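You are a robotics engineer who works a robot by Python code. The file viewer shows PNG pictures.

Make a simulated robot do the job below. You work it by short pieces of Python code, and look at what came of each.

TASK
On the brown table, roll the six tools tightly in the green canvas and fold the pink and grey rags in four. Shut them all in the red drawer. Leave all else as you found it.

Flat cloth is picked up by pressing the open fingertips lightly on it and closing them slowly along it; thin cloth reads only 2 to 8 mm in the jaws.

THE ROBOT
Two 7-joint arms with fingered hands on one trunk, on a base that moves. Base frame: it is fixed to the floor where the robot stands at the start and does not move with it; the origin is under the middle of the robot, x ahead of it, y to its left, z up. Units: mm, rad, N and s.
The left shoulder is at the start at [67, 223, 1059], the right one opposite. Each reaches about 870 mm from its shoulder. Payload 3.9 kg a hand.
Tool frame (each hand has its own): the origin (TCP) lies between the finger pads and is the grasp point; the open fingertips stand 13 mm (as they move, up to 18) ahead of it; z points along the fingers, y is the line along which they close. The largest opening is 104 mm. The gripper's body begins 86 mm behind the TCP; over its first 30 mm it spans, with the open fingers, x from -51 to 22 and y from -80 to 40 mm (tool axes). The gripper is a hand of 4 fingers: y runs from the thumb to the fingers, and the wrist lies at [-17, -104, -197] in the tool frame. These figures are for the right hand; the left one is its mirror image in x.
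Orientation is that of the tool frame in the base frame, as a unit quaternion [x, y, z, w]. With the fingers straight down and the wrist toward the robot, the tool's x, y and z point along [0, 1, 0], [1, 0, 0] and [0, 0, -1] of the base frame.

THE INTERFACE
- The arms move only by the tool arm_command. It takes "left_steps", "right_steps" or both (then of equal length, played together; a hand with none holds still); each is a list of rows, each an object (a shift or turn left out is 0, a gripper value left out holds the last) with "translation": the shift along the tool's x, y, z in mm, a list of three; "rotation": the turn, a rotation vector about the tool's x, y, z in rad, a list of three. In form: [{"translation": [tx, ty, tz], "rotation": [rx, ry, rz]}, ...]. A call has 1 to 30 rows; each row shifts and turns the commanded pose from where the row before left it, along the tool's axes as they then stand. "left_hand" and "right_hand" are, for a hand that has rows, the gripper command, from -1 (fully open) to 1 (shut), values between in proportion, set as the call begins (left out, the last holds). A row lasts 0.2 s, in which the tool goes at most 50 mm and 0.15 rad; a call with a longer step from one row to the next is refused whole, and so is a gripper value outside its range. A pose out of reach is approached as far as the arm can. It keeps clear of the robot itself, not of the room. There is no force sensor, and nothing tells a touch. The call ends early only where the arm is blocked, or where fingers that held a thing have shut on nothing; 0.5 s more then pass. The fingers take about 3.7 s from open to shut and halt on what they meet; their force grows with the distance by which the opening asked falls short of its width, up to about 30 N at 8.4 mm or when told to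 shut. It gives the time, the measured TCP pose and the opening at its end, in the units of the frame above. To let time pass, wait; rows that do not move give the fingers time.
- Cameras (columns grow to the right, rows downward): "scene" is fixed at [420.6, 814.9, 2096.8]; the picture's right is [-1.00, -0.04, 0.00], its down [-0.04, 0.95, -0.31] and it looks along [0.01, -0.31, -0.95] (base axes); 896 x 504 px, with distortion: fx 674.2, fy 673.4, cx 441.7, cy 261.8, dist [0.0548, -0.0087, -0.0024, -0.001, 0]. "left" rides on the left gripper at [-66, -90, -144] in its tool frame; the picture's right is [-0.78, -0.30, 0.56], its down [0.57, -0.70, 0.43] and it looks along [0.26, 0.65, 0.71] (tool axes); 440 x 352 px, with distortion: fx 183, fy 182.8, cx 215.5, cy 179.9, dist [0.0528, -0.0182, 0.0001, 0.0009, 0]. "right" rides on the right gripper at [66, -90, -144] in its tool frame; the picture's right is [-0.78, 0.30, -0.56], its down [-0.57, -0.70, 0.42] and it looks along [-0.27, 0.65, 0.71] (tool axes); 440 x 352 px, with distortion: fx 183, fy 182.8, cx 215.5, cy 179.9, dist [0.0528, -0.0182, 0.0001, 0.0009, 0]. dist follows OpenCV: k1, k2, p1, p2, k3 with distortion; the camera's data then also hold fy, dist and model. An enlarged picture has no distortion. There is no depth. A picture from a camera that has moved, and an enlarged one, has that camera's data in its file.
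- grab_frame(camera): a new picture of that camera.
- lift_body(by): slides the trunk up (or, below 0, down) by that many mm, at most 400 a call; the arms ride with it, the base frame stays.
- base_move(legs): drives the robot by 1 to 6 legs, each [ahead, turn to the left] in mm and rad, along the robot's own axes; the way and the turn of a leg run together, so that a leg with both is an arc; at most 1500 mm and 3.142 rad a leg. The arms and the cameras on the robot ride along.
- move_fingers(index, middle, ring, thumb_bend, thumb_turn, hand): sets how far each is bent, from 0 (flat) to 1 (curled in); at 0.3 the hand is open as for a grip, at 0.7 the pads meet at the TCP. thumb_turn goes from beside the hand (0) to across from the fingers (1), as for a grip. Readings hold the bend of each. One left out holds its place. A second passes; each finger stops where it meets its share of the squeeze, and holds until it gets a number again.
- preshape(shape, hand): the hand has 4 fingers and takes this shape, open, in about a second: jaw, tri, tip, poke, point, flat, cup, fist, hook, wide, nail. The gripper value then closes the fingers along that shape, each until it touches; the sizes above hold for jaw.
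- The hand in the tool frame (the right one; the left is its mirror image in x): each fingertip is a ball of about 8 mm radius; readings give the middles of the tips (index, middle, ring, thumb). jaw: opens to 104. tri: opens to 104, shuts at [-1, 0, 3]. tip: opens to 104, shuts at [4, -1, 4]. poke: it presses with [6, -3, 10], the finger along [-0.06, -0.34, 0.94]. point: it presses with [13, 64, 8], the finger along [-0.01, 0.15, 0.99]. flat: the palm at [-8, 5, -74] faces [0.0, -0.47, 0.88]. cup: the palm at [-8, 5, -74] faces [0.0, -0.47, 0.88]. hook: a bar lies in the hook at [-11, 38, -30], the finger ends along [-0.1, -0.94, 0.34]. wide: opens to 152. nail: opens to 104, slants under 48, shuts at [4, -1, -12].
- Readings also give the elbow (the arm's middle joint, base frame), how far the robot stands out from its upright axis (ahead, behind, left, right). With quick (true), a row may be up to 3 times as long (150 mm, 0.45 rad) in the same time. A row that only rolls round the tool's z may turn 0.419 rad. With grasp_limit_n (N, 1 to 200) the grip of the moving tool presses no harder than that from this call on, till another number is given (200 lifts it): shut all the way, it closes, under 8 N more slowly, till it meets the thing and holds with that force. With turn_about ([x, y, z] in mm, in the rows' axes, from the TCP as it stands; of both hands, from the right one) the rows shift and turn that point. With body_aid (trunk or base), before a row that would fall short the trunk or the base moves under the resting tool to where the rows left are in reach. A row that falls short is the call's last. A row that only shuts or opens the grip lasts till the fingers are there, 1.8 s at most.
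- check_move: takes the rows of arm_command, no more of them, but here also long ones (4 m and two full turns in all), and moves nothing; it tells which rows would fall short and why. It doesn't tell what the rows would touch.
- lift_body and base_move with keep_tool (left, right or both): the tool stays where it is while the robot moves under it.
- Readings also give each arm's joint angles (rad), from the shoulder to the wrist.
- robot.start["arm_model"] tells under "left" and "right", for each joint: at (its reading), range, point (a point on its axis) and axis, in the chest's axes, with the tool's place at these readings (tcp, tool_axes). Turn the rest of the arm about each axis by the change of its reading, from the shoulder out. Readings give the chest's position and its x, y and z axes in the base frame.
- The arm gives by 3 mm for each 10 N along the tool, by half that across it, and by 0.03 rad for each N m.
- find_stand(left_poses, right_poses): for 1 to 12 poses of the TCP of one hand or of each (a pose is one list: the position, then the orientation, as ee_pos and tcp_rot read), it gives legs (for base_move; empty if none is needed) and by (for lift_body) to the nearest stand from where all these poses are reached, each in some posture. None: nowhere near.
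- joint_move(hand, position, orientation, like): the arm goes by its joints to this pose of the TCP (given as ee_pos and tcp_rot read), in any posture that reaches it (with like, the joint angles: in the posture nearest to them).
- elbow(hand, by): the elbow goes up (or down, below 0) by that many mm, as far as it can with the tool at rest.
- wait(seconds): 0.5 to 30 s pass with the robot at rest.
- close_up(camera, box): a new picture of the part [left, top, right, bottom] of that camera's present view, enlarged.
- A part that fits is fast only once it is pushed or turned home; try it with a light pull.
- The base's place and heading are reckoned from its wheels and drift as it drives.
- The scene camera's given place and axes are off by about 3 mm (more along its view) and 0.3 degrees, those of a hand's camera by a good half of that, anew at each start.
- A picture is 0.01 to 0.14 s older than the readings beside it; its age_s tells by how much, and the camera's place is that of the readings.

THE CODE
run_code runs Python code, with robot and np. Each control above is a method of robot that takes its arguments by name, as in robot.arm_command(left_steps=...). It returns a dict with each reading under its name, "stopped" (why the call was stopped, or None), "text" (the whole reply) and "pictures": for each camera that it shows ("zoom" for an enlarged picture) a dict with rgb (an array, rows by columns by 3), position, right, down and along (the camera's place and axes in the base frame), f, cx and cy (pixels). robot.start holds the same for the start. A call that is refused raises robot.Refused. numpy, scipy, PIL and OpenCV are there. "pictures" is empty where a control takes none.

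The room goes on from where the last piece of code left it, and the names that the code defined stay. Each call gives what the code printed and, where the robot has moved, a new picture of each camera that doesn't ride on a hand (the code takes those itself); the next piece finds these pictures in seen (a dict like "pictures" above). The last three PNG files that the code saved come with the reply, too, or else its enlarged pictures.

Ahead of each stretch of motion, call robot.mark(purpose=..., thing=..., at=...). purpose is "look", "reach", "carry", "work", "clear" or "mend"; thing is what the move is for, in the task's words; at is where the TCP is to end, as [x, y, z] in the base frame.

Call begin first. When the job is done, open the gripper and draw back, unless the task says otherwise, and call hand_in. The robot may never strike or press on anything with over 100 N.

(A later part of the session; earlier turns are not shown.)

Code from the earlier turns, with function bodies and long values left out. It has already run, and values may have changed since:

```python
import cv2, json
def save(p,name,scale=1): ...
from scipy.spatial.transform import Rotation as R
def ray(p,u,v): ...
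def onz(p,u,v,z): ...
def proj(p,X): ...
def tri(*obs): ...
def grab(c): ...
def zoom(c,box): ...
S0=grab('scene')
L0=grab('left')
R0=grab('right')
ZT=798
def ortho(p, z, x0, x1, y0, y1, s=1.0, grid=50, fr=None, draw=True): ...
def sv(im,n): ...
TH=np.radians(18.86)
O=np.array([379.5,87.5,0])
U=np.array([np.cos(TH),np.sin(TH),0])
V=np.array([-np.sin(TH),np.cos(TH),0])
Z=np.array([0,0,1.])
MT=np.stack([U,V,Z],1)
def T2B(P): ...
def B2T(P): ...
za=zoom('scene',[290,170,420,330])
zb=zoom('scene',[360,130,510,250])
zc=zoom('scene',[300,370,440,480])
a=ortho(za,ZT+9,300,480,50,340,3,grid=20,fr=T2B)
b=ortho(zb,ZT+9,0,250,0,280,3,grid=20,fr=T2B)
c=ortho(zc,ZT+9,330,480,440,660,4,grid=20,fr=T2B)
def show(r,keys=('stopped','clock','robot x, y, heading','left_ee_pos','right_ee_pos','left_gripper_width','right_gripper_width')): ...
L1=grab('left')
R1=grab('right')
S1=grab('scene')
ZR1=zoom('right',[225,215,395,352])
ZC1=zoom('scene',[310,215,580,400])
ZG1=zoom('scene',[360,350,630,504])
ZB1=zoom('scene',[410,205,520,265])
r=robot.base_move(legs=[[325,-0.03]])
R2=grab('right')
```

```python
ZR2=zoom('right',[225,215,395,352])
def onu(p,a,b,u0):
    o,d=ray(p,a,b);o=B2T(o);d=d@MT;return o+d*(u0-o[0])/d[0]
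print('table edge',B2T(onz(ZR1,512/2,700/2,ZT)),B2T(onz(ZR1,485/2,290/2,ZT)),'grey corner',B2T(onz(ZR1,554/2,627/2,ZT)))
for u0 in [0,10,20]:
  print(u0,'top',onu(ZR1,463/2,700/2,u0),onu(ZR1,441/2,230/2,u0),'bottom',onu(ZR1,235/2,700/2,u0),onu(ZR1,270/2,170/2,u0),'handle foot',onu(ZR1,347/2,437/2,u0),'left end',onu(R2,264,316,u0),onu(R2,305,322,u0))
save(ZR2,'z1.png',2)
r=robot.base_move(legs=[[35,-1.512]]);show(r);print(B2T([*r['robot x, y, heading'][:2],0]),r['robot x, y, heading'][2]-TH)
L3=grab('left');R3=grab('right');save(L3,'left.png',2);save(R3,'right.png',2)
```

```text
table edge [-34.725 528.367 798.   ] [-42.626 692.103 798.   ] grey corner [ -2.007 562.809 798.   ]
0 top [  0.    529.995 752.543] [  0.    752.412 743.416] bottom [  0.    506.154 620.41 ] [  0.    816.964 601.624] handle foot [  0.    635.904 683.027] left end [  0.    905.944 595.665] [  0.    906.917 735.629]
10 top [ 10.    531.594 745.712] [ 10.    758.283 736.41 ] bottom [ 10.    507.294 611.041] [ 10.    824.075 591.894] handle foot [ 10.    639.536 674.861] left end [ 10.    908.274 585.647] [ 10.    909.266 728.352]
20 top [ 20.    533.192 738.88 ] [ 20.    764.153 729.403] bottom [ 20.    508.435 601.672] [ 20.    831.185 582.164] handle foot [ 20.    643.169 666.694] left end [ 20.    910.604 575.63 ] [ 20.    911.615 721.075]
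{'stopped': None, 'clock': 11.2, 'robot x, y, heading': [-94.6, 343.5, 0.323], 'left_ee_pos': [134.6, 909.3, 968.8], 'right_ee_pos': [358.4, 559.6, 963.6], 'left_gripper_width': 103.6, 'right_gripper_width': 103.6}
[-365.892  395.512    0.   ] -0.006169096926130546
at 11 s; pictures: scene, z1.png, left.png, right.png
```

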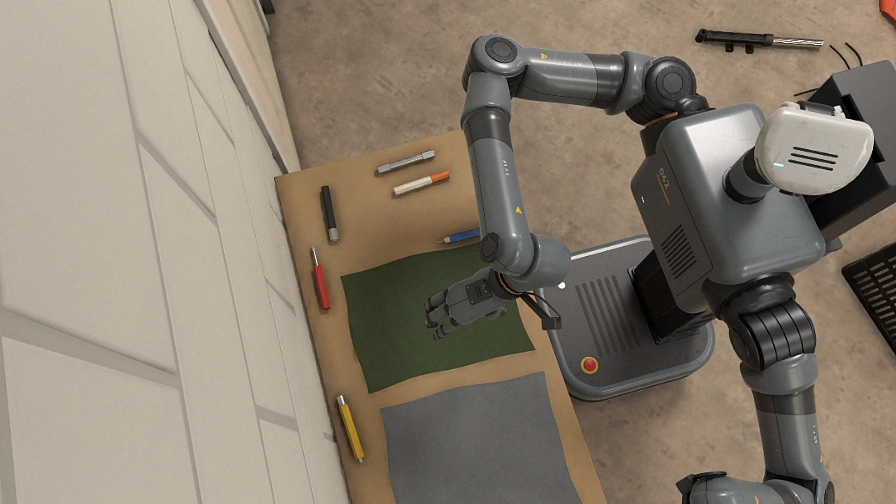

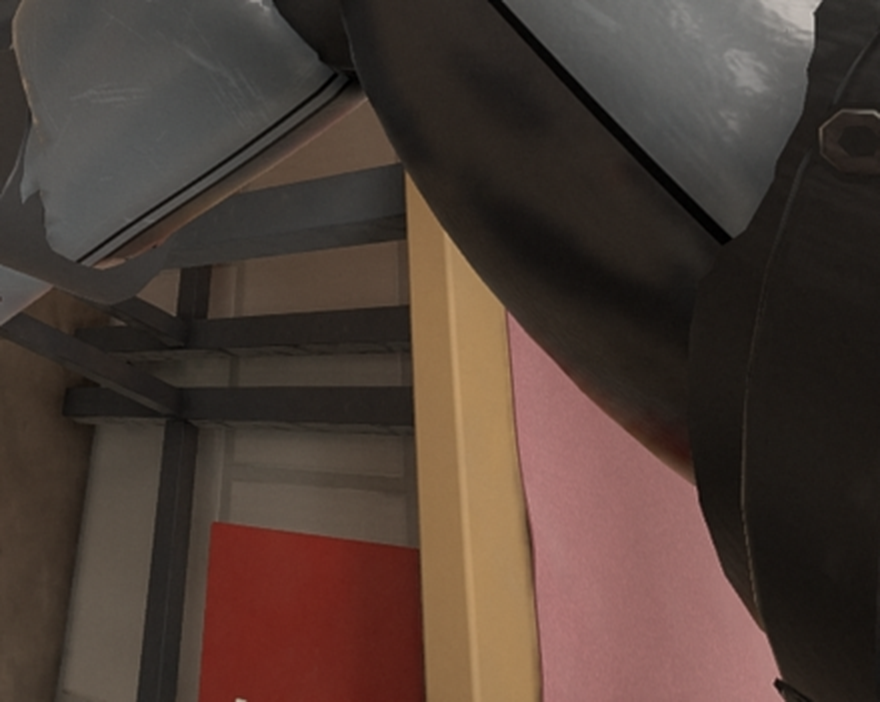

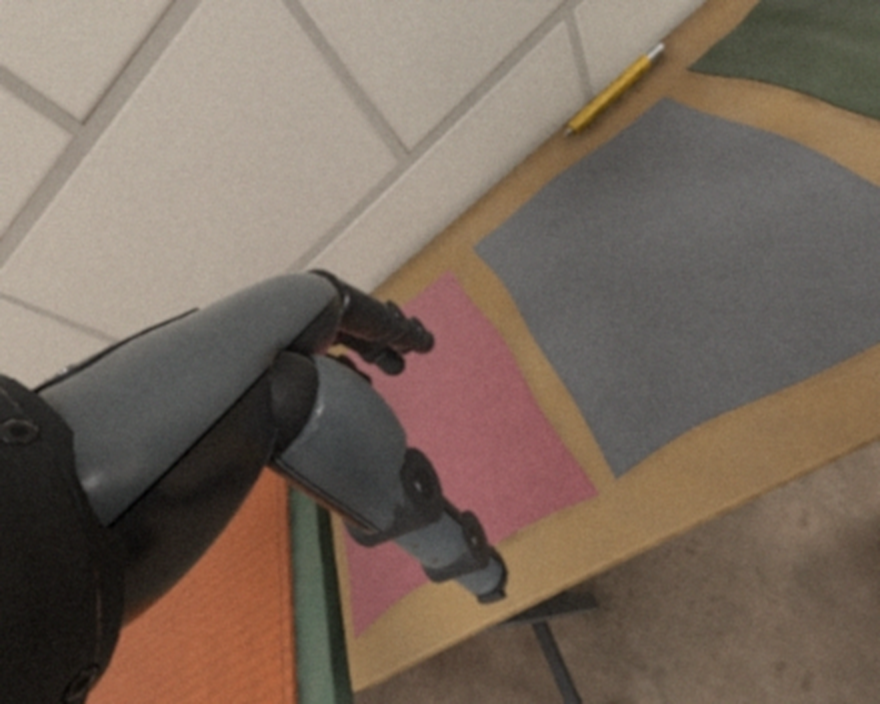

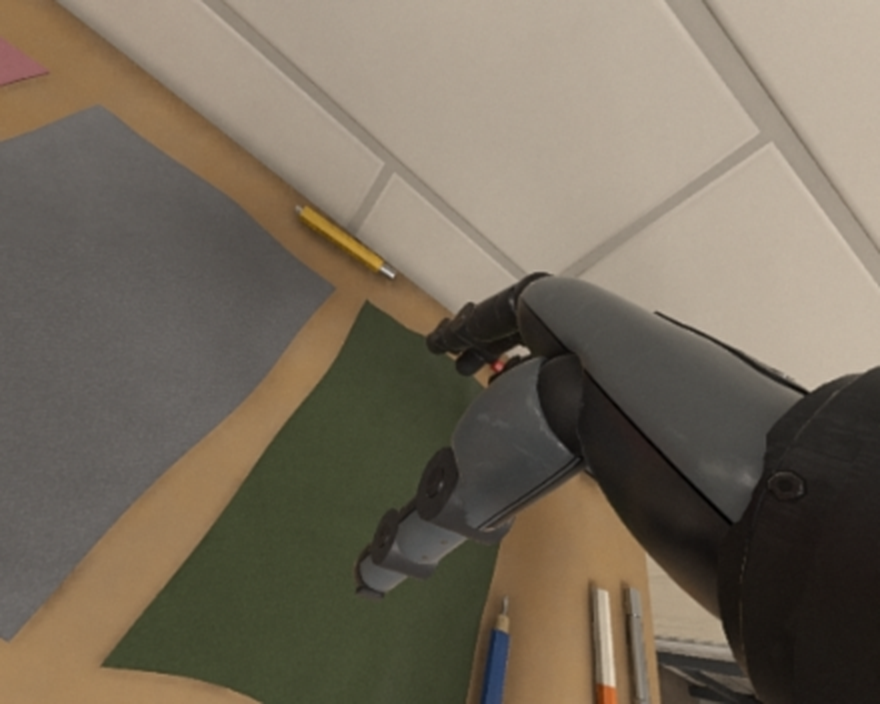

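```python
ZR3=zoom('right',[0,0,440,352]); ZL3=zoom('left',[110,0,440,352])
print(ZR3['rgb'].shape,ZR3['f'],ZL3['f'])
sv(ortho(R3,ZT,-20,470,-20,900,1.5,grid=50,fr=T2B),'a.png')
sv(ortho(L3,ZT,-20,470,350,1250,1.5,grid=50,fr=T2B),'b.png')
sv(ortho(S1,ZT,-20,470,-20,900,1.5,grid=50,fr=T2B),'c.png')
```

```text
(351, 440, 3) 186.8 187.1
at 11 s; pictures: a.png, b.png, c.png
```

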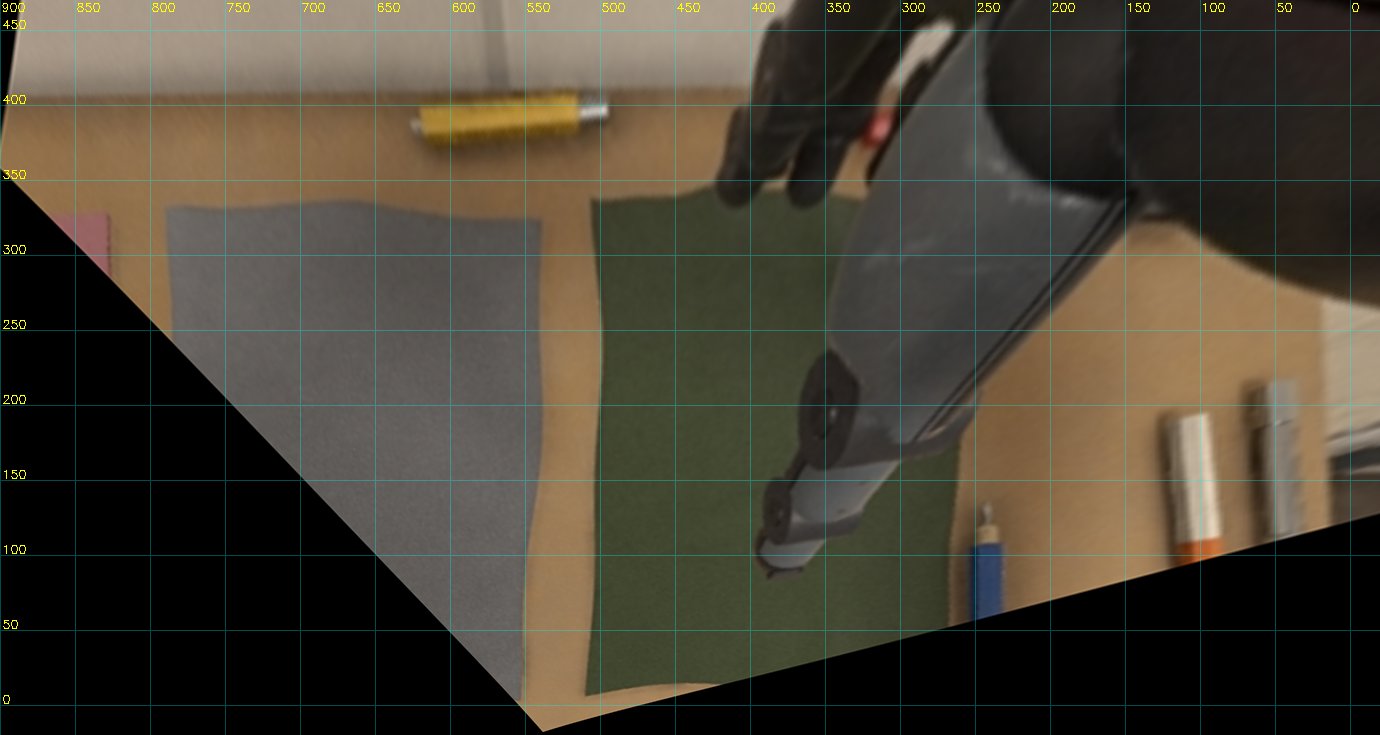

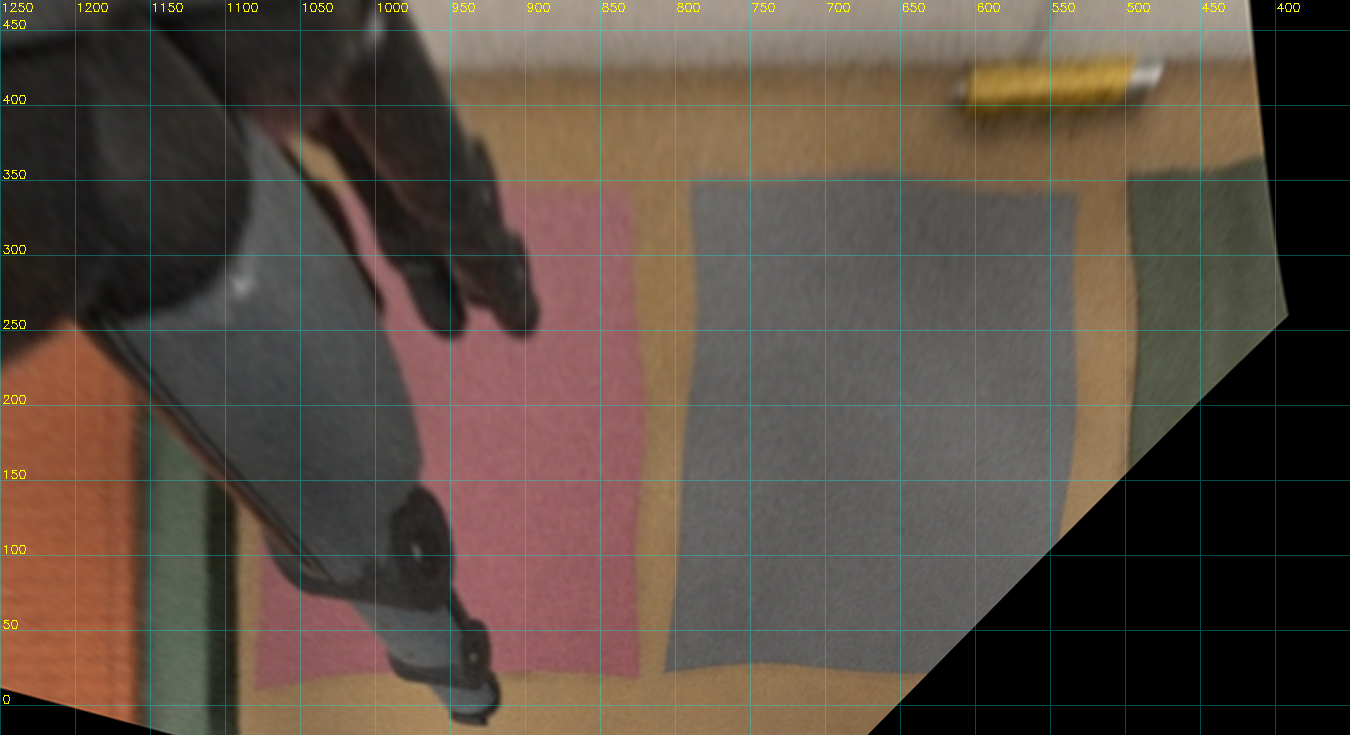

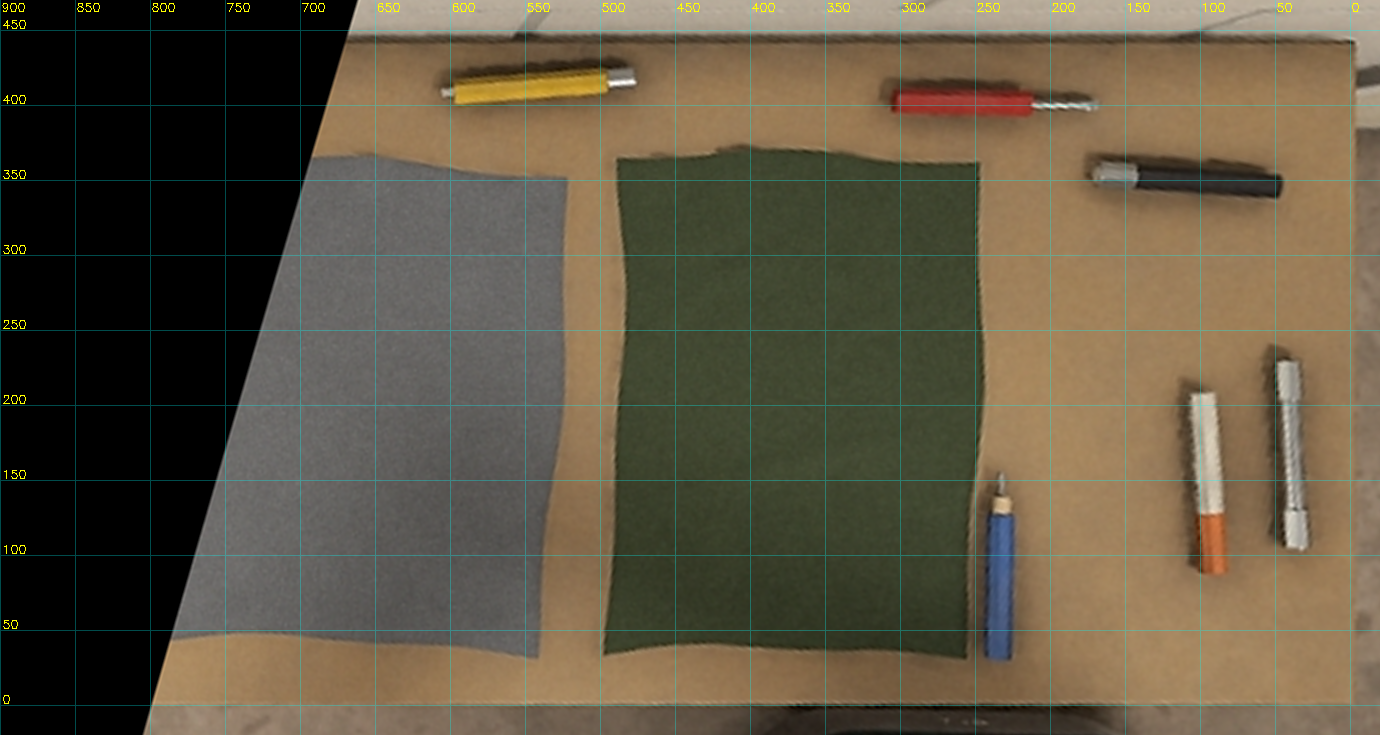

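```python
def refine(p,uv,win=7):
    im=np.asarray(p['rgb']).astype(np.float32)
    g=(im[...,0]+im[...,1]*0.3-1.3*im[...,2]) # table-ish
    g=cv2.GaussianBlur(g,(0,0),1.0)
    c=np.array([[uv]],np.float32)
    cv2.cornerSubPix(g,c,(win,win),(-1,-1),(3,40,0.01))
    return c[0,0]
def zcorner(cam,p,uv,half=36):
    W,H=p['rgb'].shape[1],p['rgb'].shape[0]; hh=half*H/W
    l=min(max(uv[0]-half,0),W-2*half); t=min(max(uv[1]-hh,0),H-2*hh)
    z=zoom(cam,[l,t,l+2*half,t+2*hh])
    o,d=ray(p,*uv); q=proj(z,o+d*500)[0]
    q2=refine(z,q,14)
    return z,q2
feat={'R3':('right',R3,{'CFL':(183.5,149.5),'CNL':(51.5,332),'GFR':(166.5,144.5),'GNR':(5,320),'GFL':(50,52.5),'PFR':(24,36)}),
      'L3':('left',L3,{'CFL':(344,35),'GFR':(333.5,48.5),'GFL':(237,123),'GNL':(308,239),'PFR':(225.5,136),'PNR':(299,246),'PNL':(177.5,318.5)})}
obs=[];tiles=[]
def tile(p,q,lab,h=40,s=3):
    im=np.asarray(p['rgb']).astype(np.uint8)
    M=np.array([[s,0,-(q[0]-h)*s],[0,s,-(q[1]-h)*s]],float)
    t=cv2.warpAffine(im,M,(2*h*s,2*h*s),flags=cv2.INTER_CUBIC)
    cv2.drawMarker(t,(h*s,h*s),(255,0,0),cv2.MARKER_CROSS,20,1);cv2.putText(t,lab,(3,14),0,.5,(255,255,0),1);return t
for k,(cam,p,fs) in feat.items():
    for n,uv in fs.items():
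        z,q=zcorner(cam,p,uv);obs.append((k,n,z,q));tiles.append(tile(z,q,k+n))
for n,P in {'CFL':(365,490),'CNL':(33,499),'CFR':(362,248),'CNR':(31,257),'GFR':(352,522),'GNR':(31,541)}.items():
    q=refine(ZC1,proj(ZC1,T2B([*P,ZT+2]))[0],6);obs.append(('S',n,ZC1,q));tiles.append(tile(ZC1,q,'S'+n,20,6))
for k,p,fs in [('L0',L0,{'CFR':(232,150),'CNR':(398,260.5),'PFR':(85.5,324),'GFL':(96,311),'TFR':(276,66)}),('R0',R0,{'TFR':(156,99),'TNR':(76,343.5)}),('S',S1,{'TFR':(275,177),'TNR':(475,126)})]:
    for n,uv in fs.items():
        q=refine(p,uv,3);obs.append((k,n,p,q));tiles.append(tile(p,q,k+n,15,8))
def montage(tiles,n=6):
    tiles=list(tiles)
    while len(tiles)%n: tiles.append(np.zeros_like(tiles[0]))
    return np.vstack([np.hstack(tiles[i:i+n]) for i in range(0,len(tiles),n)])
sv(montage(tiles),'a.png')
```

```text
Traceback (most recent call last):
  File "code10", line 28, in <module>
    q=refine(ZC1,proj(ZC1,T2B([*P,ZT+2]))[0],6);obs.append(('S',n,ZC1,q));tiles.append(tile(ZC1,q,'S'+n,20,6))
  File "code10", line 7, in refine
    cv2.cornerSubPix(g,c,(win,win),(-1,-1),(3,40,0.01))
    ~~~~~~~~~~~~~~~~^^^^^^^^^^^^^^^^^^^^^^^^^^^^^^^^^^^
cv2.error: OpenCV(4.12.0) /io/opencv/modules/imgproc/src/cornersubpix.cpp:99: error: (-215:Assertion failed) Rect(0, 0, src.cols, src.rows).contains(cT) in function 'cornerSubPix'
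at 11 s; pictures: 046_zoom.png, 047_zoom.png, 048_zoom.png
```

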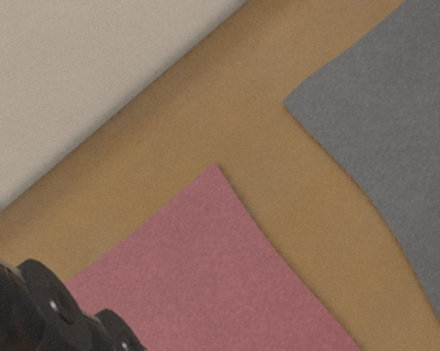

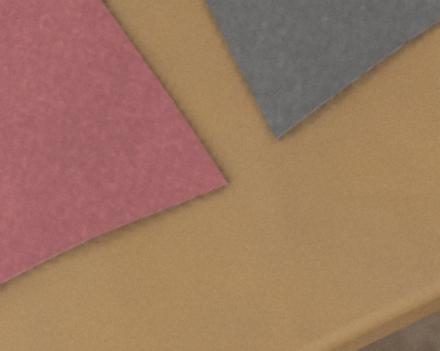

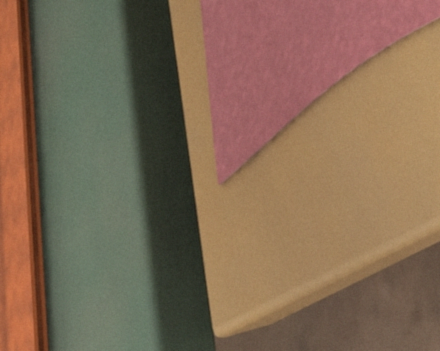

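```python
for n,P in {'GFR':(352,522),'GNR':(31,541)}.items():
    q=refine(ZG1,proj(ZG1,T2B([*P,ZT+2]))[0],6);obs.append(('S',n,ZG1,q));tiles.append(tile(ZG1,q,'S'+n,20,6))
for k,p,fs in [('L0',L0,{'CFR':(232,150),'CNR':(398,260.5),'PFR':(85.5,324),'GFL':(96,311),'TFR':(276,66)}),('R0',R0,{'TFR':(156,99),'TNR':(76,343.5)}),('S',S1,{'TFR':(275,177),'TNR':(475,126)})]:
    for n,uv in fs.items():
        q=refine(p,uv,3);obs.append((k,n,p,q));tiles.append(tile(p,q,k+n,15,8))
def montage(tiles,n=6):
    tiles=list(tiles)
    while len(tiles)%n: tiles.append(np.zeros_like(tiles[0]))
    return np.vstack([np.hstack(tiles[i:i+n]) for i in range(0,len(tiles),n)])
sv(montage(tiles),'a.png')
```

```text
at 11 s; pictures: a.png
```

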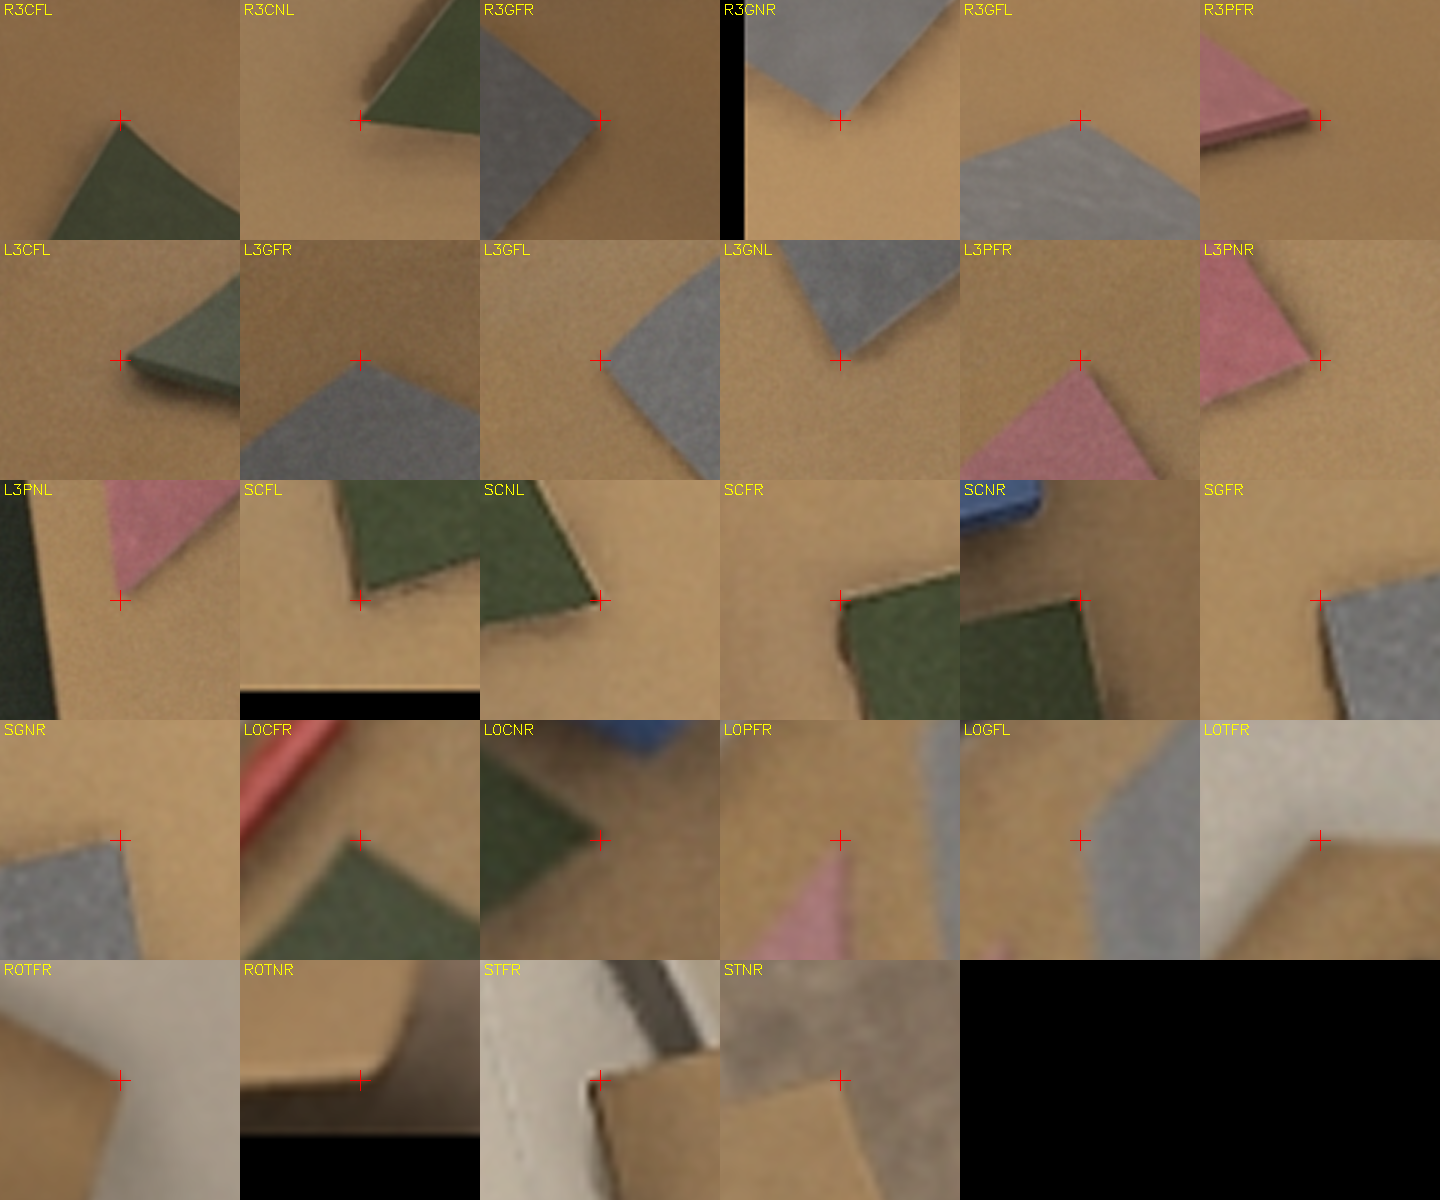

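```python
from scipy.optimize import least_squares
man={('R3','PFR'):(-3.5,-3),('L3','PNR'):(-3,0),('L3','PNL'):(0,-2),('S','CFL'):(0,-1.5),('L0','CFR'):(-1.5,0),('L0','GFL'):(1.3,-2),('R0','TNR'):(2.2,-.5),('S','TNR'):(-.5,.5)}
OB=[(k,n,p,np.array(q,float)+man.get((k,n),(0,0))) for k,n,p,q in obs]
names=sorted({o[1] for o in OB}); views=['S','L0','R0','L3','R3']
def xcam(p,dt,dr,odo=None,c0=None):
    q=dict(p);Rm=R.from_rotvec(dr).as_matrix()
    q['position']=np.array(p['position'])+dt
    for a in ('right','down','along'): q[a]=Rm@p[a]
    if odo is not None:
        Rz=R.from_rotvec([0,0,odo[2]]).as_matrix()
        q['position']=Rz@(q['position']-c0)+c0+[odo[0],odo[1],0]
        for a in ('right','down','along'): q[a]=Rz@q[a]
    return q
c0=np.array([-94.6,343.5,0])
P0=[]
for n in names:
    k,_,p,q=[o for o in OB if o[1]==n][0];P0.append(onz(p,*q,ZT)[:2])
x0=np.concatenate([[ZT,0,0,0],np.zeros(30),np.ravel(P0)])
def res(x):
    zt=x[0];odo=x[1:4];vp=x[4:34].reshape(5,6);P=x[34:].reshape(-1,2);out=[]
    for k,n,p,q in OB:
        i=views.index(k);pp=xcam(p,vp[i,:3],vp[i,3:],odo if k[-1]=='3' else None,c0)
        X=np.array([*P[names.index(n)],zt+(0 if n[0]=='T' else 2.0)])
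        s=1.0 if k in('L0','R0') else (0.7 if p['f']<700 else 1.2)
        out+=list((proj(pp,X)[0]-q)/s)
    for i,k in enumerate(views):
        out+=list(vp[i,:3]/(3 if k=='S' else 2.5))+list(vp[i,3:]/(0.004 if k=='S' else 0.006))
    return np.array(out)
so=least_squares(res,x0,x_scale='jac');x=so.x
cov=np.linalg.inv(so.jac.T@so.jac)
print('zt,odo',x[:4],np.sqrt(np.diag(cov))[:4],'cost',so.cost);print(x[4:34].reshape(5,6))
for n,P in zip(names,x[34:].reshape(-1,2)): print(n,B2T([*P,0])[:2])
BA=x.copy()
```

```text
zt,odo [799.691  18.296   3.393  -0.015] [2.43  3.717 4.093 0.006] cost 6.8207158148403995
[[-0.873  0.473 -0.083  0.     0.003 -0.002]
 [-1.612 -1.314 -0.26  -0.     0.005  0.003]
 [ 2.218  0.986  0.06   0.002 -0.005 -0.004]
 [-1.091 -0.791 -1.624 -0.001  0.006 -0.001]
 [ 1.091  0.791  1.881  0.003 -0.004 -0.001]]
CFL [360.248 492.362]
CFR [356.283 251.082]
CNL [ 28.668 502.077]
CNR [ 25.615 260.833]
GFL [359.369 776.404]
GFR [346.905 524.622]
GNL [ 40.422 798.5  ]
GNR [ 26.261 544.643]
PFR [356.516 814.06 ]
PNL [  33.256 1066.104]
PNR [ 37.055 814.   ]
TFR [433.304   1.394]
TNR [-4.316  2.583]
at 11 s; pictures: none, as the robot has not moved
```

```python
import time,os
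print(os.cpu_count())
ZT=800.
O=T2B([-4.3,2.6,0]); TH=TH-0.002
U=np.array([np.cos(TH),np.sin(TH),0]); V=np.array([-np.sin(TH),np.cos(TH),0]); MT=np.stack([U,V,Z],1)
# told base frame -> table frame:  X_T = A@X_told + b
def set_odo(odo,c0):
    global A_,b_
    Rz=R.from_rotvec([0,0,odo[2]]).as_matrix()
    A_=MT.T@Rz; b_=MT.T@(c0+[odo[0],odo[1],0]-Rz@c0-O)
set_odo(BA[1:4],c0)
def told2T(P): return np.asarray(P,float)@A_.T+b_
def T2told(P): return (np.asarray(P,float)-b_)@A_
SC=BA[4:10].copy()
def fix(p,cam):
    q=dict(p)
    if cam=='scene':
        q=xcam(p,SC[:3],SC[3:]);q['position']=B2T(q['position'])
        for a in ('right','down','along'): q[a]=MT.T@q[a]
    else:
        q['position']=told2T(p['position'])
        for a in ('right','down','along'): q[a]=A_@p[a]
    return q
def G(c): return fix(grab(c),c)
def ZM(c,box): return fix(zoom(c,box),c)
def zat(c,P,half):
    p=G(c);H,W=p['rgb'].shape[:2];uv=proj(p,P)[0];hh=half*H/W
    l=min(max(uv[0]-half,0),W-2*half); t=min(max(uv[1]-hh,0),H-2*hh)
    return ZM(c,[l,t,l+2*half,t+2*hh])
LAST=r
def pose(h,r=None):
    r=r or LAST
    return told2T(r[h+'_ee_pos']),A_@R.from_quat(r[h+'_tcp_rot']).as_matrix()
AM=robot.start['arm_model']
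def fk(h,q,full=False):
    m=AM[h];Rm=np.eye(3);t=np.zeros(3);pts=[]
    for i in range(7):
        a=np.array(m['axis'][i]);p=np.array(m['point'][i]);pts.append(Rm@p+t)
        Ri=R.from_rotvec(a/np.linalg.norm(a)*(q[i]-m['at'][i])).as_matrix()
        t=Rm@(p-Ri@p)+t;Rm=Rm@Ri
    P=Rm@np.array(m['tcp'])+t;Ro=Rm@np.array(m['tool_axes']).T
    return (P,Ro,np.array(pts)) if full else (P,Ro)
def chest(r=None):
    r=r or LAST
    return told2T(r['chest position']),A_@np.array(r['chest axes']).T
def ik(h,P,Rm,q0,ch=None,w=0.5):
    c,C=ch or chest();Pc=C.T@(P-c);Rc=C.T@Rm
    lo,hi=np.array(AM[h]['range']).T;q0=np.clip(q0,lo+.03,hi-.03)
    def f(q):
        p,r_=fk(h,q);return np.concatenate([p-Pc,200*R.from_matrix(r_@Rc.T).as_rotvec(),w*(q-q0)])
    s=least_squares(f,q0,bounds=(lo+.02,hi-.02));return s.x,np.linalg.norm(s.fun[:6])
R0T=np.array([[0,1,0],[1,0,0],[0,0,-1.]]).T
def ori(yaw=0,pitch=0,roll=0):
    # yaw: about vertical, left positive; pitch>0: wrist leans toward the fingers' side (forward); roll about the closing axis
    return R.from_euler('z',yaw,degrees=True).as_matrix()@R.from_euler('y',pitch,degrees=True).as_matrix()@R.from_euler('x',roll,degrees=True).as_matrix()@R0T
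print(chest());print(pose('left'),pose('right'))
print(ori(0,30)@[0,0,-100])
```

```text
2
(array([-345.066,  391.189, 1059.1  ]), array([[ 1.  ,  0.02,  0.  ],
       [-0.02,  1.  ,  0.  ],
       [-0.  , -0.  ,  1.  ]]))
(array([ 61.903, 845.521, 968.8  ]), array([[ 0.019,  1.   , -0.   ],
       [ 1.   , -0.019, -0.01 ],
       [-0.01 , -0.   , -1.   ]])) (array([155.298, 440.98 , 963.6  ]), array([[ 0.014,  1.   , -0.004],
       [ 1.   , -0.014, -0.001],
       [-0.001, -0.004, -1.   ]]))
[50.     0.    86.603]
at 11 s; pictures: none, as the robot has not moved
```

```python
tl={'silver':(170,42),'white':(152,97),'blue':(95,236),'black':(348,112),'red':(400,238),'yellow':(411,540)}
ims=[]
ZTOOL={}
for n,(u,v) in tl.items():
    z=zat('scene',[u,v,808],75) if n!='blue' else fix(ZB1,'scene')
    ZTOOL[n]=z
    if n in('silver','white','blue'): im=np.rot90(ortho(z,808.5,u-80,u+80,v-30,v+30,4,grid=20),1)
    else: im=ortho(z,808.5,u-30,u+30,v-80,v+80,4,grid=20)
    ims.append(im)
sv(montage(ims,2),'a.png')
```

```text
at 11 s; pictures: a.png
```

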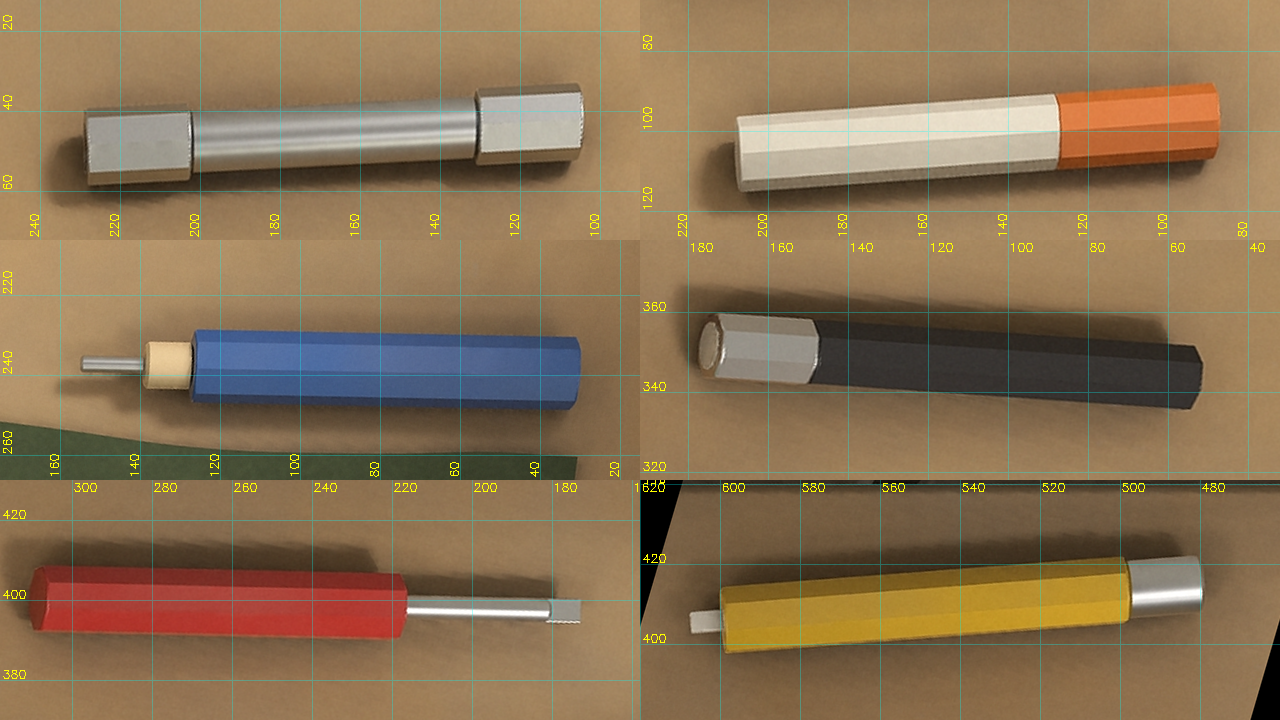

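```python
def tips(h,r=None):
    r=r or LAST;P,Rm=pose(h,r);return P+np.array(r[h+'_fingertips'])@Rm.T
def mark_pts(p,Ps,rad=8,col=(255,0,0),im=None,s=1):
    if im is None:
        im=np.ascontiguousarray(np.asarray(p['rgb']).astype(np.uint8))
        if s!=1: im=cv2.resize(im,None,fx=s,fy=s,interpolation=cv2.INTER_CUBIC)
    for X in np.atleast_2d(Ps):
        q=(proj(p,X)[0]+.5)*s-.5;d=(X-p['position'])@p['along']
        if d>0 and np.all(np.abs(q)<1e4):
            cv2.circle(im,(int(round(q[0])),int(round(q[1]))),max(1,int(rad*p['f']*s/d)),col,1,cv2.LINE_AA);cv2.circle(im,(int(round(q[0])),int(round(q[1]))),1,col,-1)
    return im
z=zat('scene',pose('right')[0]+[-20,0,40],80);sv(mark_pts(z,tips('right'),s=1.5),'a.png')
p=G('right');sv(mark_pts(p,tips('right'),s=2),'b.png')
qr=np.array(LAST['right_joint angles']);ql=np.array(LAST['left_joint angles'])
def walk(h,poses,q,dz=0,n=6,pr=True):
    c,C=chest();ch=(c+[0,0,dz],C)
    P0,R0_=fk(h,q);P0=ch[0]+C@P0;R0_=C@R0_
    for lab,P,Rm in poses:
        P=np.array(P,float);rv=R.from_matrix(R0_.T@Rm).as_rotvec()
        for t in np.linspace(0,1,n+1)[1:]:
            q,e=ik(h,P0+(P-P0)*t,R0_@R.from_rotvec(rv*t).as_matrix(),q,ch,w=1.0)
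        P0,R0_=P,Rm
        if pr: print(lab,np.round(q,2),round(e,1),'elbow',(ch[0]+C@fk(h,q,True)[2][3]).round())
    return q
for dz in [0,120]:
    print(dz)
    walk('right',[('silver',(166,46,816),ori(93)),('put',(165,377,818),ori(0)),('black',(347,113,816),ori(-3.5)),('put',(200,377,818),ori(0)),('white',(148,101,816),ori(94)),('put',(185,377,835),ori(0)),('blue',(80,238,816),ori(89)),('put',(185,377,835),ori(0)),('red',(400,262,816),ori(0,-25)),('put',(185,377,850),ori(0,-25)),('flap',(45,280,812),ori(0,-10)),('flap2',(220,280,830),ori(0,40))],qr,dz)
    walk('left',[('yellow',(410,545,816),ori(4,-25)),('put',(185,377,835),ori(0,-25)),('flap',(45,470,812),ori(0,-10)),('flap2',(220,470,830),ori(0,40))],ql,dz)
```

```text
0
silver [ 1.81  1.06 -2.55  1.07 -2.84 -1.41 -2.12] 60.6 elbow [ -42.   -1. 1165.]
put [ 2.11  0.73 -2.05  1.89 -1.87  0.86 -1.42] 0.0 elbow [ -21.  115. 1240.]
black [ 1.75  1.11 -2.08  1.28 -1.41  0.55 -2.56] 0.0 elbow [ -46.   -8. 1161.]
put [ 2.04  0.73 -2.02  1.76 -1.85  0.85 -1.54] 0.0 elbow [ -12.  111. 1223.]
white [ 1.91  1.07 -2.55  1.32 -2.84 -1.23 -2.1 ] 64.6 elbow [ -50.    3. 1190.]
put [ 2.15  0.73 -2.09  1.82 -1.78  0.81 -1.52] 0.0 elbow [ -26.  119. 1250.]
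blue [ 2.25  1.01 -2.55  1.98 -2.84 -0.58 -1.89] 39.2 elbow [ -72.   40. 1263.]
put [ 2.47  0.44 -2.46  1.8  -1.46  0.45 -1.48] 0.0 elbow [ -68.  214. 1303.]
red [ 2.04  0.5  -2.46  1.37 -2.49  0.49 -0.88] 0.0 elbow [   5.  164. 1205.]
put [ 2.37  0.46 -2.21  2.06 -2.31  1.03 -0.71] 0.0 elbow [ -51.  208. 1287.]
flap [ 2.7   0.28 -2.39  2.49 -2.37  0.76 -0.17] 3.4 elbow [-125.  273. 1330.]
flap2 [ 2.9  -0.16 -2.55  2.02 -2.84 -0.24  0.5 ] 161.6 elbow [-187.  384. 1284.]
yellow [ 0.62  0.45 -0.54  1.48 -0.07 -0.98  0.89] 0.0 elbow [-69. 699. 861.]
put [ 0.37  0.26 -0.9   2.06 -0.48 -1.49  1.01] 0.0 elbow [-142.  655.  800.]
flap [-0.29  0.05 -0.84  2.49 -0.66 -1.54  0.48] 0.0 elbow [-336.  605.  776.]
flap2 [ 1.09 -0.38  0.54  1.07 -0.54 -1.99  0.07] 30.8 elbow [-36. 467. 937.]
120
silver [ 1.65  0.98 -2.55  1.14 -2.84 -1.12 -2.27] 28.2 elbow [ -26.    5. 1245.]
put [ 1.82  0.56 -2.05  1.76 -2.19  0.88 -1.21] 0.0 elbow [  20.  138. 1273.]
black [ 1.53  0.95 -2.1   1.12 -1.5   0.38 -2.45] 0.0 elbow [ -17.   13. 1218.]
put [ 1.72  0.6  -1.96  1.64 -2.17  0.88 -1.38] 0.0 elbow [  23.  120. 1249.]
white [ 1.75  0.98 -2.55  1.37 -2.84 -0.94 -2.26] 28.4 elbow [ -27.   12. 1270.]
put [ 1.89  0.55 -2.1   1.71 -2.1   0.81 -1.27] 0.0 elbow [  16.  146. 1292.]
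blue [ 1.99  0.91 -2.51  1.9  -2.84 -0.41 -2.04] 0.0 elbow [ -27.   49. 1325.]
put [ 1.82  0.6  -2.02  1.72 -2.13  0.86 -1.32] 0.0 elbow [  18.  129. 1277.]
red [ 1.56  0.58 -2.05  1.2  -2.78  0.63 -1.09] 0.0 elbow [  25.  110. 1200.]
put [ 1.7   0.56 -1.96  1.95 -2.74  1.34 -0.93] 0.0 elbow [  26.  130. 1241.]
flap [ 1.69  0.8  -2.13  2.36 -2.77  1.33 -0.82] 0.0 elbow [   5.   62. 1251.]
flap2 [ 1.5   0.68 -1.87  1.04 -1.17  1.13 -2.63] 0.0 elbow [  17.   80. 1194.]
yellow [ 0.5   0.26 -0.47  1.2  -0.35 -0.69  0.96] 0.0 elbow [-97. 656. 945.]
put [ 0.05  0.11 -0.83  1.81 -0.77 -1.08  1.03] 0.0 elbow [-237.  623.  891.]
flap [-0.35  0.37 -0.84  2.28 -0.61 -1.21  0.87] 0.0 elbow [-356.  695.  913.]
flap2 [ 0.69  0.05 -0.3   1.28  0.32 -1.93  0.52] 0.0 elbow [-59. 589. 973.]
at 11 s; pictures: a.png, b.png
```

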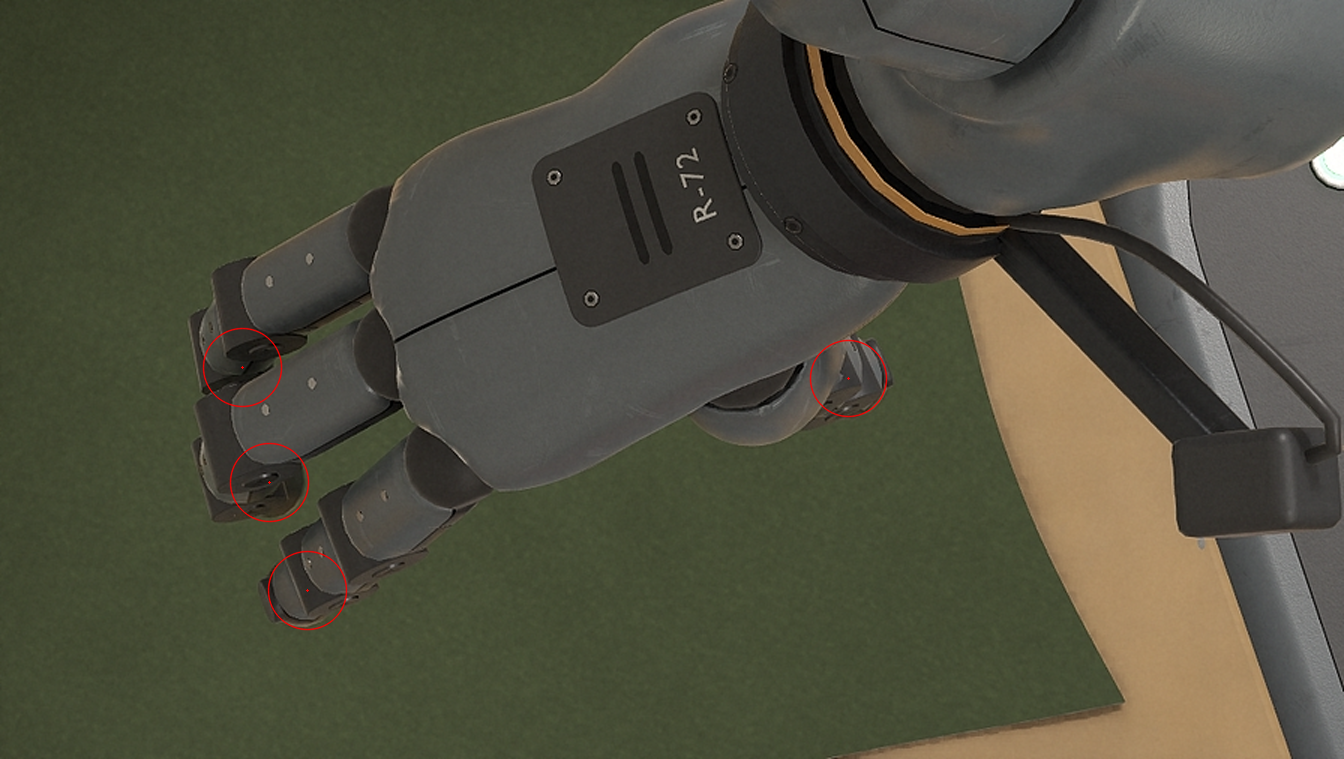

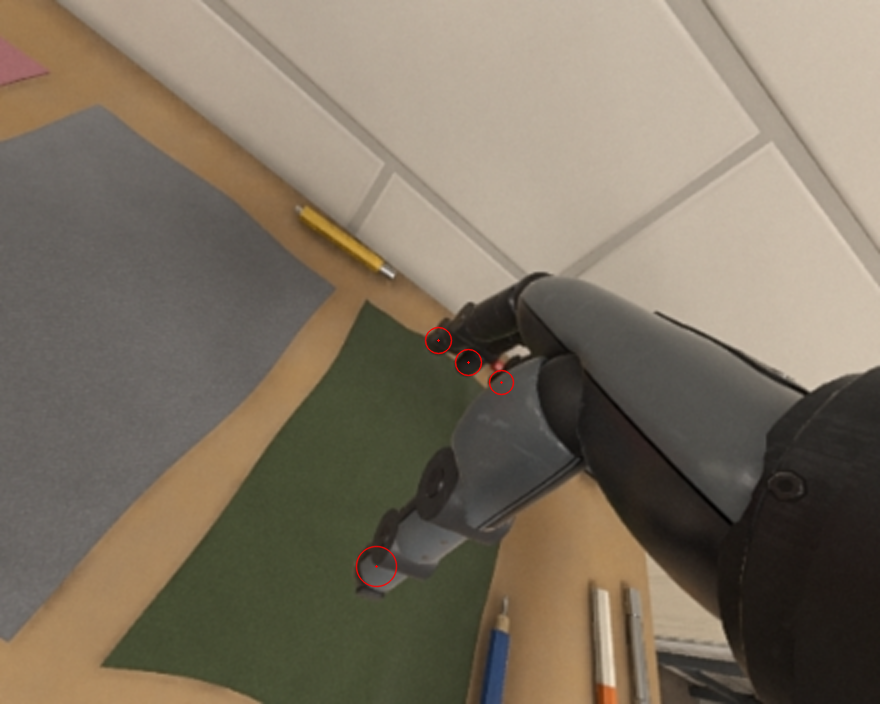

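```python
def ikm(h,P,Rm,q0,dz=0,ch=None):
    # solution that keeps away from the limits
    c,C=ch or chest();c=c+[0,0,dz];Pc=C.T@(np.array(P,float)-c);Rc=C.T@Rm
    lo,hi=np.array(AM[h]['range']).T;mid=(lo+hi)/2;hw=(hi-lo)/2
    def f(q):
        p,r_=fk(h,q);return np.concatenate([p-Pc,200*R.from_matrix(r_@Rc.T).as_rotvec(),2*((q-mid)/hw)**3,0.1*(q-q0)])
    s=least_squares(f,np.clip(q0,lo+.03,hi-.03),bounds=(lo+.02,hi-.02))
    return s.x,np.linalg.norm(s.fun[:6]),c+C@fk(h,s.x,True)[2][3]
RP=[('silver+',(166,46,816),ori(93)),('silver-',(166,46,816),ori(-87)),('put',(165,377,818),ori(0)),('black',(347,113,816),ori(-3.5)),('blue+',(80,238,816),ori(89)),('blue-',(80,238,816),ori(-91)),('red',(400,262,816),ori(0,-25)),('put',(185,377,850),ori(0,-25)),('flap',(45,280,812),ori(0,-10)),('flap2',(220,280,830),ori(0,40)),('tail',(350,280,812),ori(0,0)),('tail2',(100,280,812),ori(0,-40))]
for dz in [0,150,250]:
    print('dz',dz)
    for lab,P,Rm in RP:
        q,e,el=ikm('right',P,Rm,np.array([.5,.5,0,1.6,0,-1.2,0]),dz);print('  ',lab,np.round(q,2),round(e,1),el.round())
q,e,el=ikm('right',*pose('right'),np.array([.5,.5,0,1.6,0,-1.2,0]),0);print(q,e,el)
```

```text
dz 0
   silver+ [ 0.63  1.36 -0.55  1.65  2.07 -1.44 -1.29] 0.0 [-161. -101. 1030.]
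   silver- [ 0.47 -0.19  0.19  1.76 -0.95 -1.93  1.06] 0.0 [-127.  225.  815.]
   put [ 1.31  0.88 -1.47  2.21  0.71 -1.42  1.71] 0.0 [ -13.   19. 1054.]
   black [ 1.    1.11 -1.06  1.64  0.92 -1.02  0.92] 0.0 [ -75.  -49. 1024.]
   blue+ [ 0.48  1.27 -0.49  2.29  1.75 -1.18 -0.64] 0.0 [-171.  -97.  993.]
   blue- [-0.02 -0.38 -0.5   1.98 -1.19 -1.99  1.43] 42.5 [-256.  287.  796.]
   red [ 0.73  0.56 -0.77  1.5   0.03 -0.95  1.03] 0.0 [-62.  55. 890.]
   put [ 0.29  0.17 -0.82  2.1  -0.5  -1.45  0.84] 0.0 [-174.  142.  788.]
   flap [-0.52 -0.27 -0.81  2.49 -0.71 -1.36  0.1 ] 0.2 [-385.  272.  808.]
   flap2 [ 1.54  0.86 -1.49  1.55  1.75 -1.41  0.95] 0.0 [  -1.   42. 1111.]
   tail [ 1.18  0.81 -1.23  1.58  0.81 -1.13  1.14] 0.0 [ -14.   26. 1019.]
   tail2 [-0.32  0.5  -0.77  2.35 -0.97 -0.89  1.11] 0.0 [-360.   51.  804.]
dz 150
   silver+ [ 0.5   1.11 -0.62  1.47  1.86 -1.33 -1.47] 0.0 [-152.  -76. 1104.]
   silver- [ 0.21 -0.01 -0.03  1.59 -0.66 -1.76  1.46] 0.0 [-190.  173.  932.]
   put [ 0.52  0.5  -1.1   1.87  0.06 -1.41  1.27] 0.0 [-117.   63.  987.]
   black [ 0.67  0.78 -0.84  1.36  0.58 -0.9   0.8 ] 0.0 [ -89.   -3. 1059.]
   blue+ [ 0.35  1.09 -0.74  2.1   1.47 -1.02 -0.82] 0.0 [-182.  -75. 1078.]
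   blue- [-0.02 -0.26 -0.47  1.69 -0.89 -1.99  1.78] 0.0 [-257.  254.  933.]
   red [ 0.63  0.4  -0.84  1.11 -0.31 -0.62  1.29] 0.0 [ -83.   91. 1001.]
   put [ 0.17  0.32 -0.95  1.83 -0.65 -1.12  1.21] 0.0 [-211.   99.  934.]
   flap [-0.32  0.51 -0.83  2.24 -0.54 -1.11  0.96] 0.0 [-359.   48.  955.]
   flap2 [ 1.22  0.69 -1.43  1.38  1.47 -1.29  0.92] 0.0 [   1.   59. 1158.]
   tail [ 0.82  0.52 -1.03  1.29  0.44 -0.99  1.01] 0.0 [ -45.   73. 1051.]
   tail2 [-0.18  0.68 -0.92  1.91 -1.28 -0.88  1.8 ] 0.0 [-318.    5.  971.]
dz 250
   silver+ [ 0.49  0.88 -0.63  1.18  1.72 -1.29 -1.65] 0.0 [-135.  -36. 1153.]
   silver- [ 0.17  0.1  -0.17  1.36 -0.51 -1.59  1.71] 0.0 [-201.  143. 1030.]
   put [ 0.36  0.36 -1.08  1.58 -0.13 -1.16  1.24] 0.0 [-158.   94. 1053.]
   black [ 0.61  0.55 -0.79  1.02  0.45 -0.7   0.71] 0.0 [ -89.   51. 1116.]
   blue+ [ 0.31  0.92 -0.85  1.85  1.38 -0.93 -0.98] 0.0 [-183.  -47. 1135.]
   blue- [-0.01 -0.12 -0.53  1.47 -0.68 -1.85  2.04] 0.0 [-255.  217. 1024.]
   red [ 0.69  0.22 -0.89  0.54 -0.9  -0.33  1.93] 0.0 [ -70.  145. 1101.]
   put [ 0.17  0.32 -1.01  1.52 -0.81 -0.94  1.5 ] 0.0 [-213.  101. 1034.]
   flap [-0.18  0.63 -0.97  1.93 -0.64 -0.95  1.35] 0.0 [-320.   17. 1063.]
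   flap2 [ 1.02  0.48 -1.34  1.09  1.28 -1.23  0.8 ] 0.0 [ -14.   99. 1185.]
   tail [ 0.78  0.34 -1.09  0.92  0.35 -0.74  1.04] 0.0 [ -52.  120. 1124.]
   tail2 [-0.06  0.62 -1.04  1.53 -1.45 -0.92  2.14] 0.0 [-285.   21. 1058.]
[ 1.931  0.826 -1.537  2.139  1.278 -1.369  1.781] 0.010542671382458717 [ -14.485   83.231 1211.3  ]
at 11 s; pictures: none, as the robot has not moved
```

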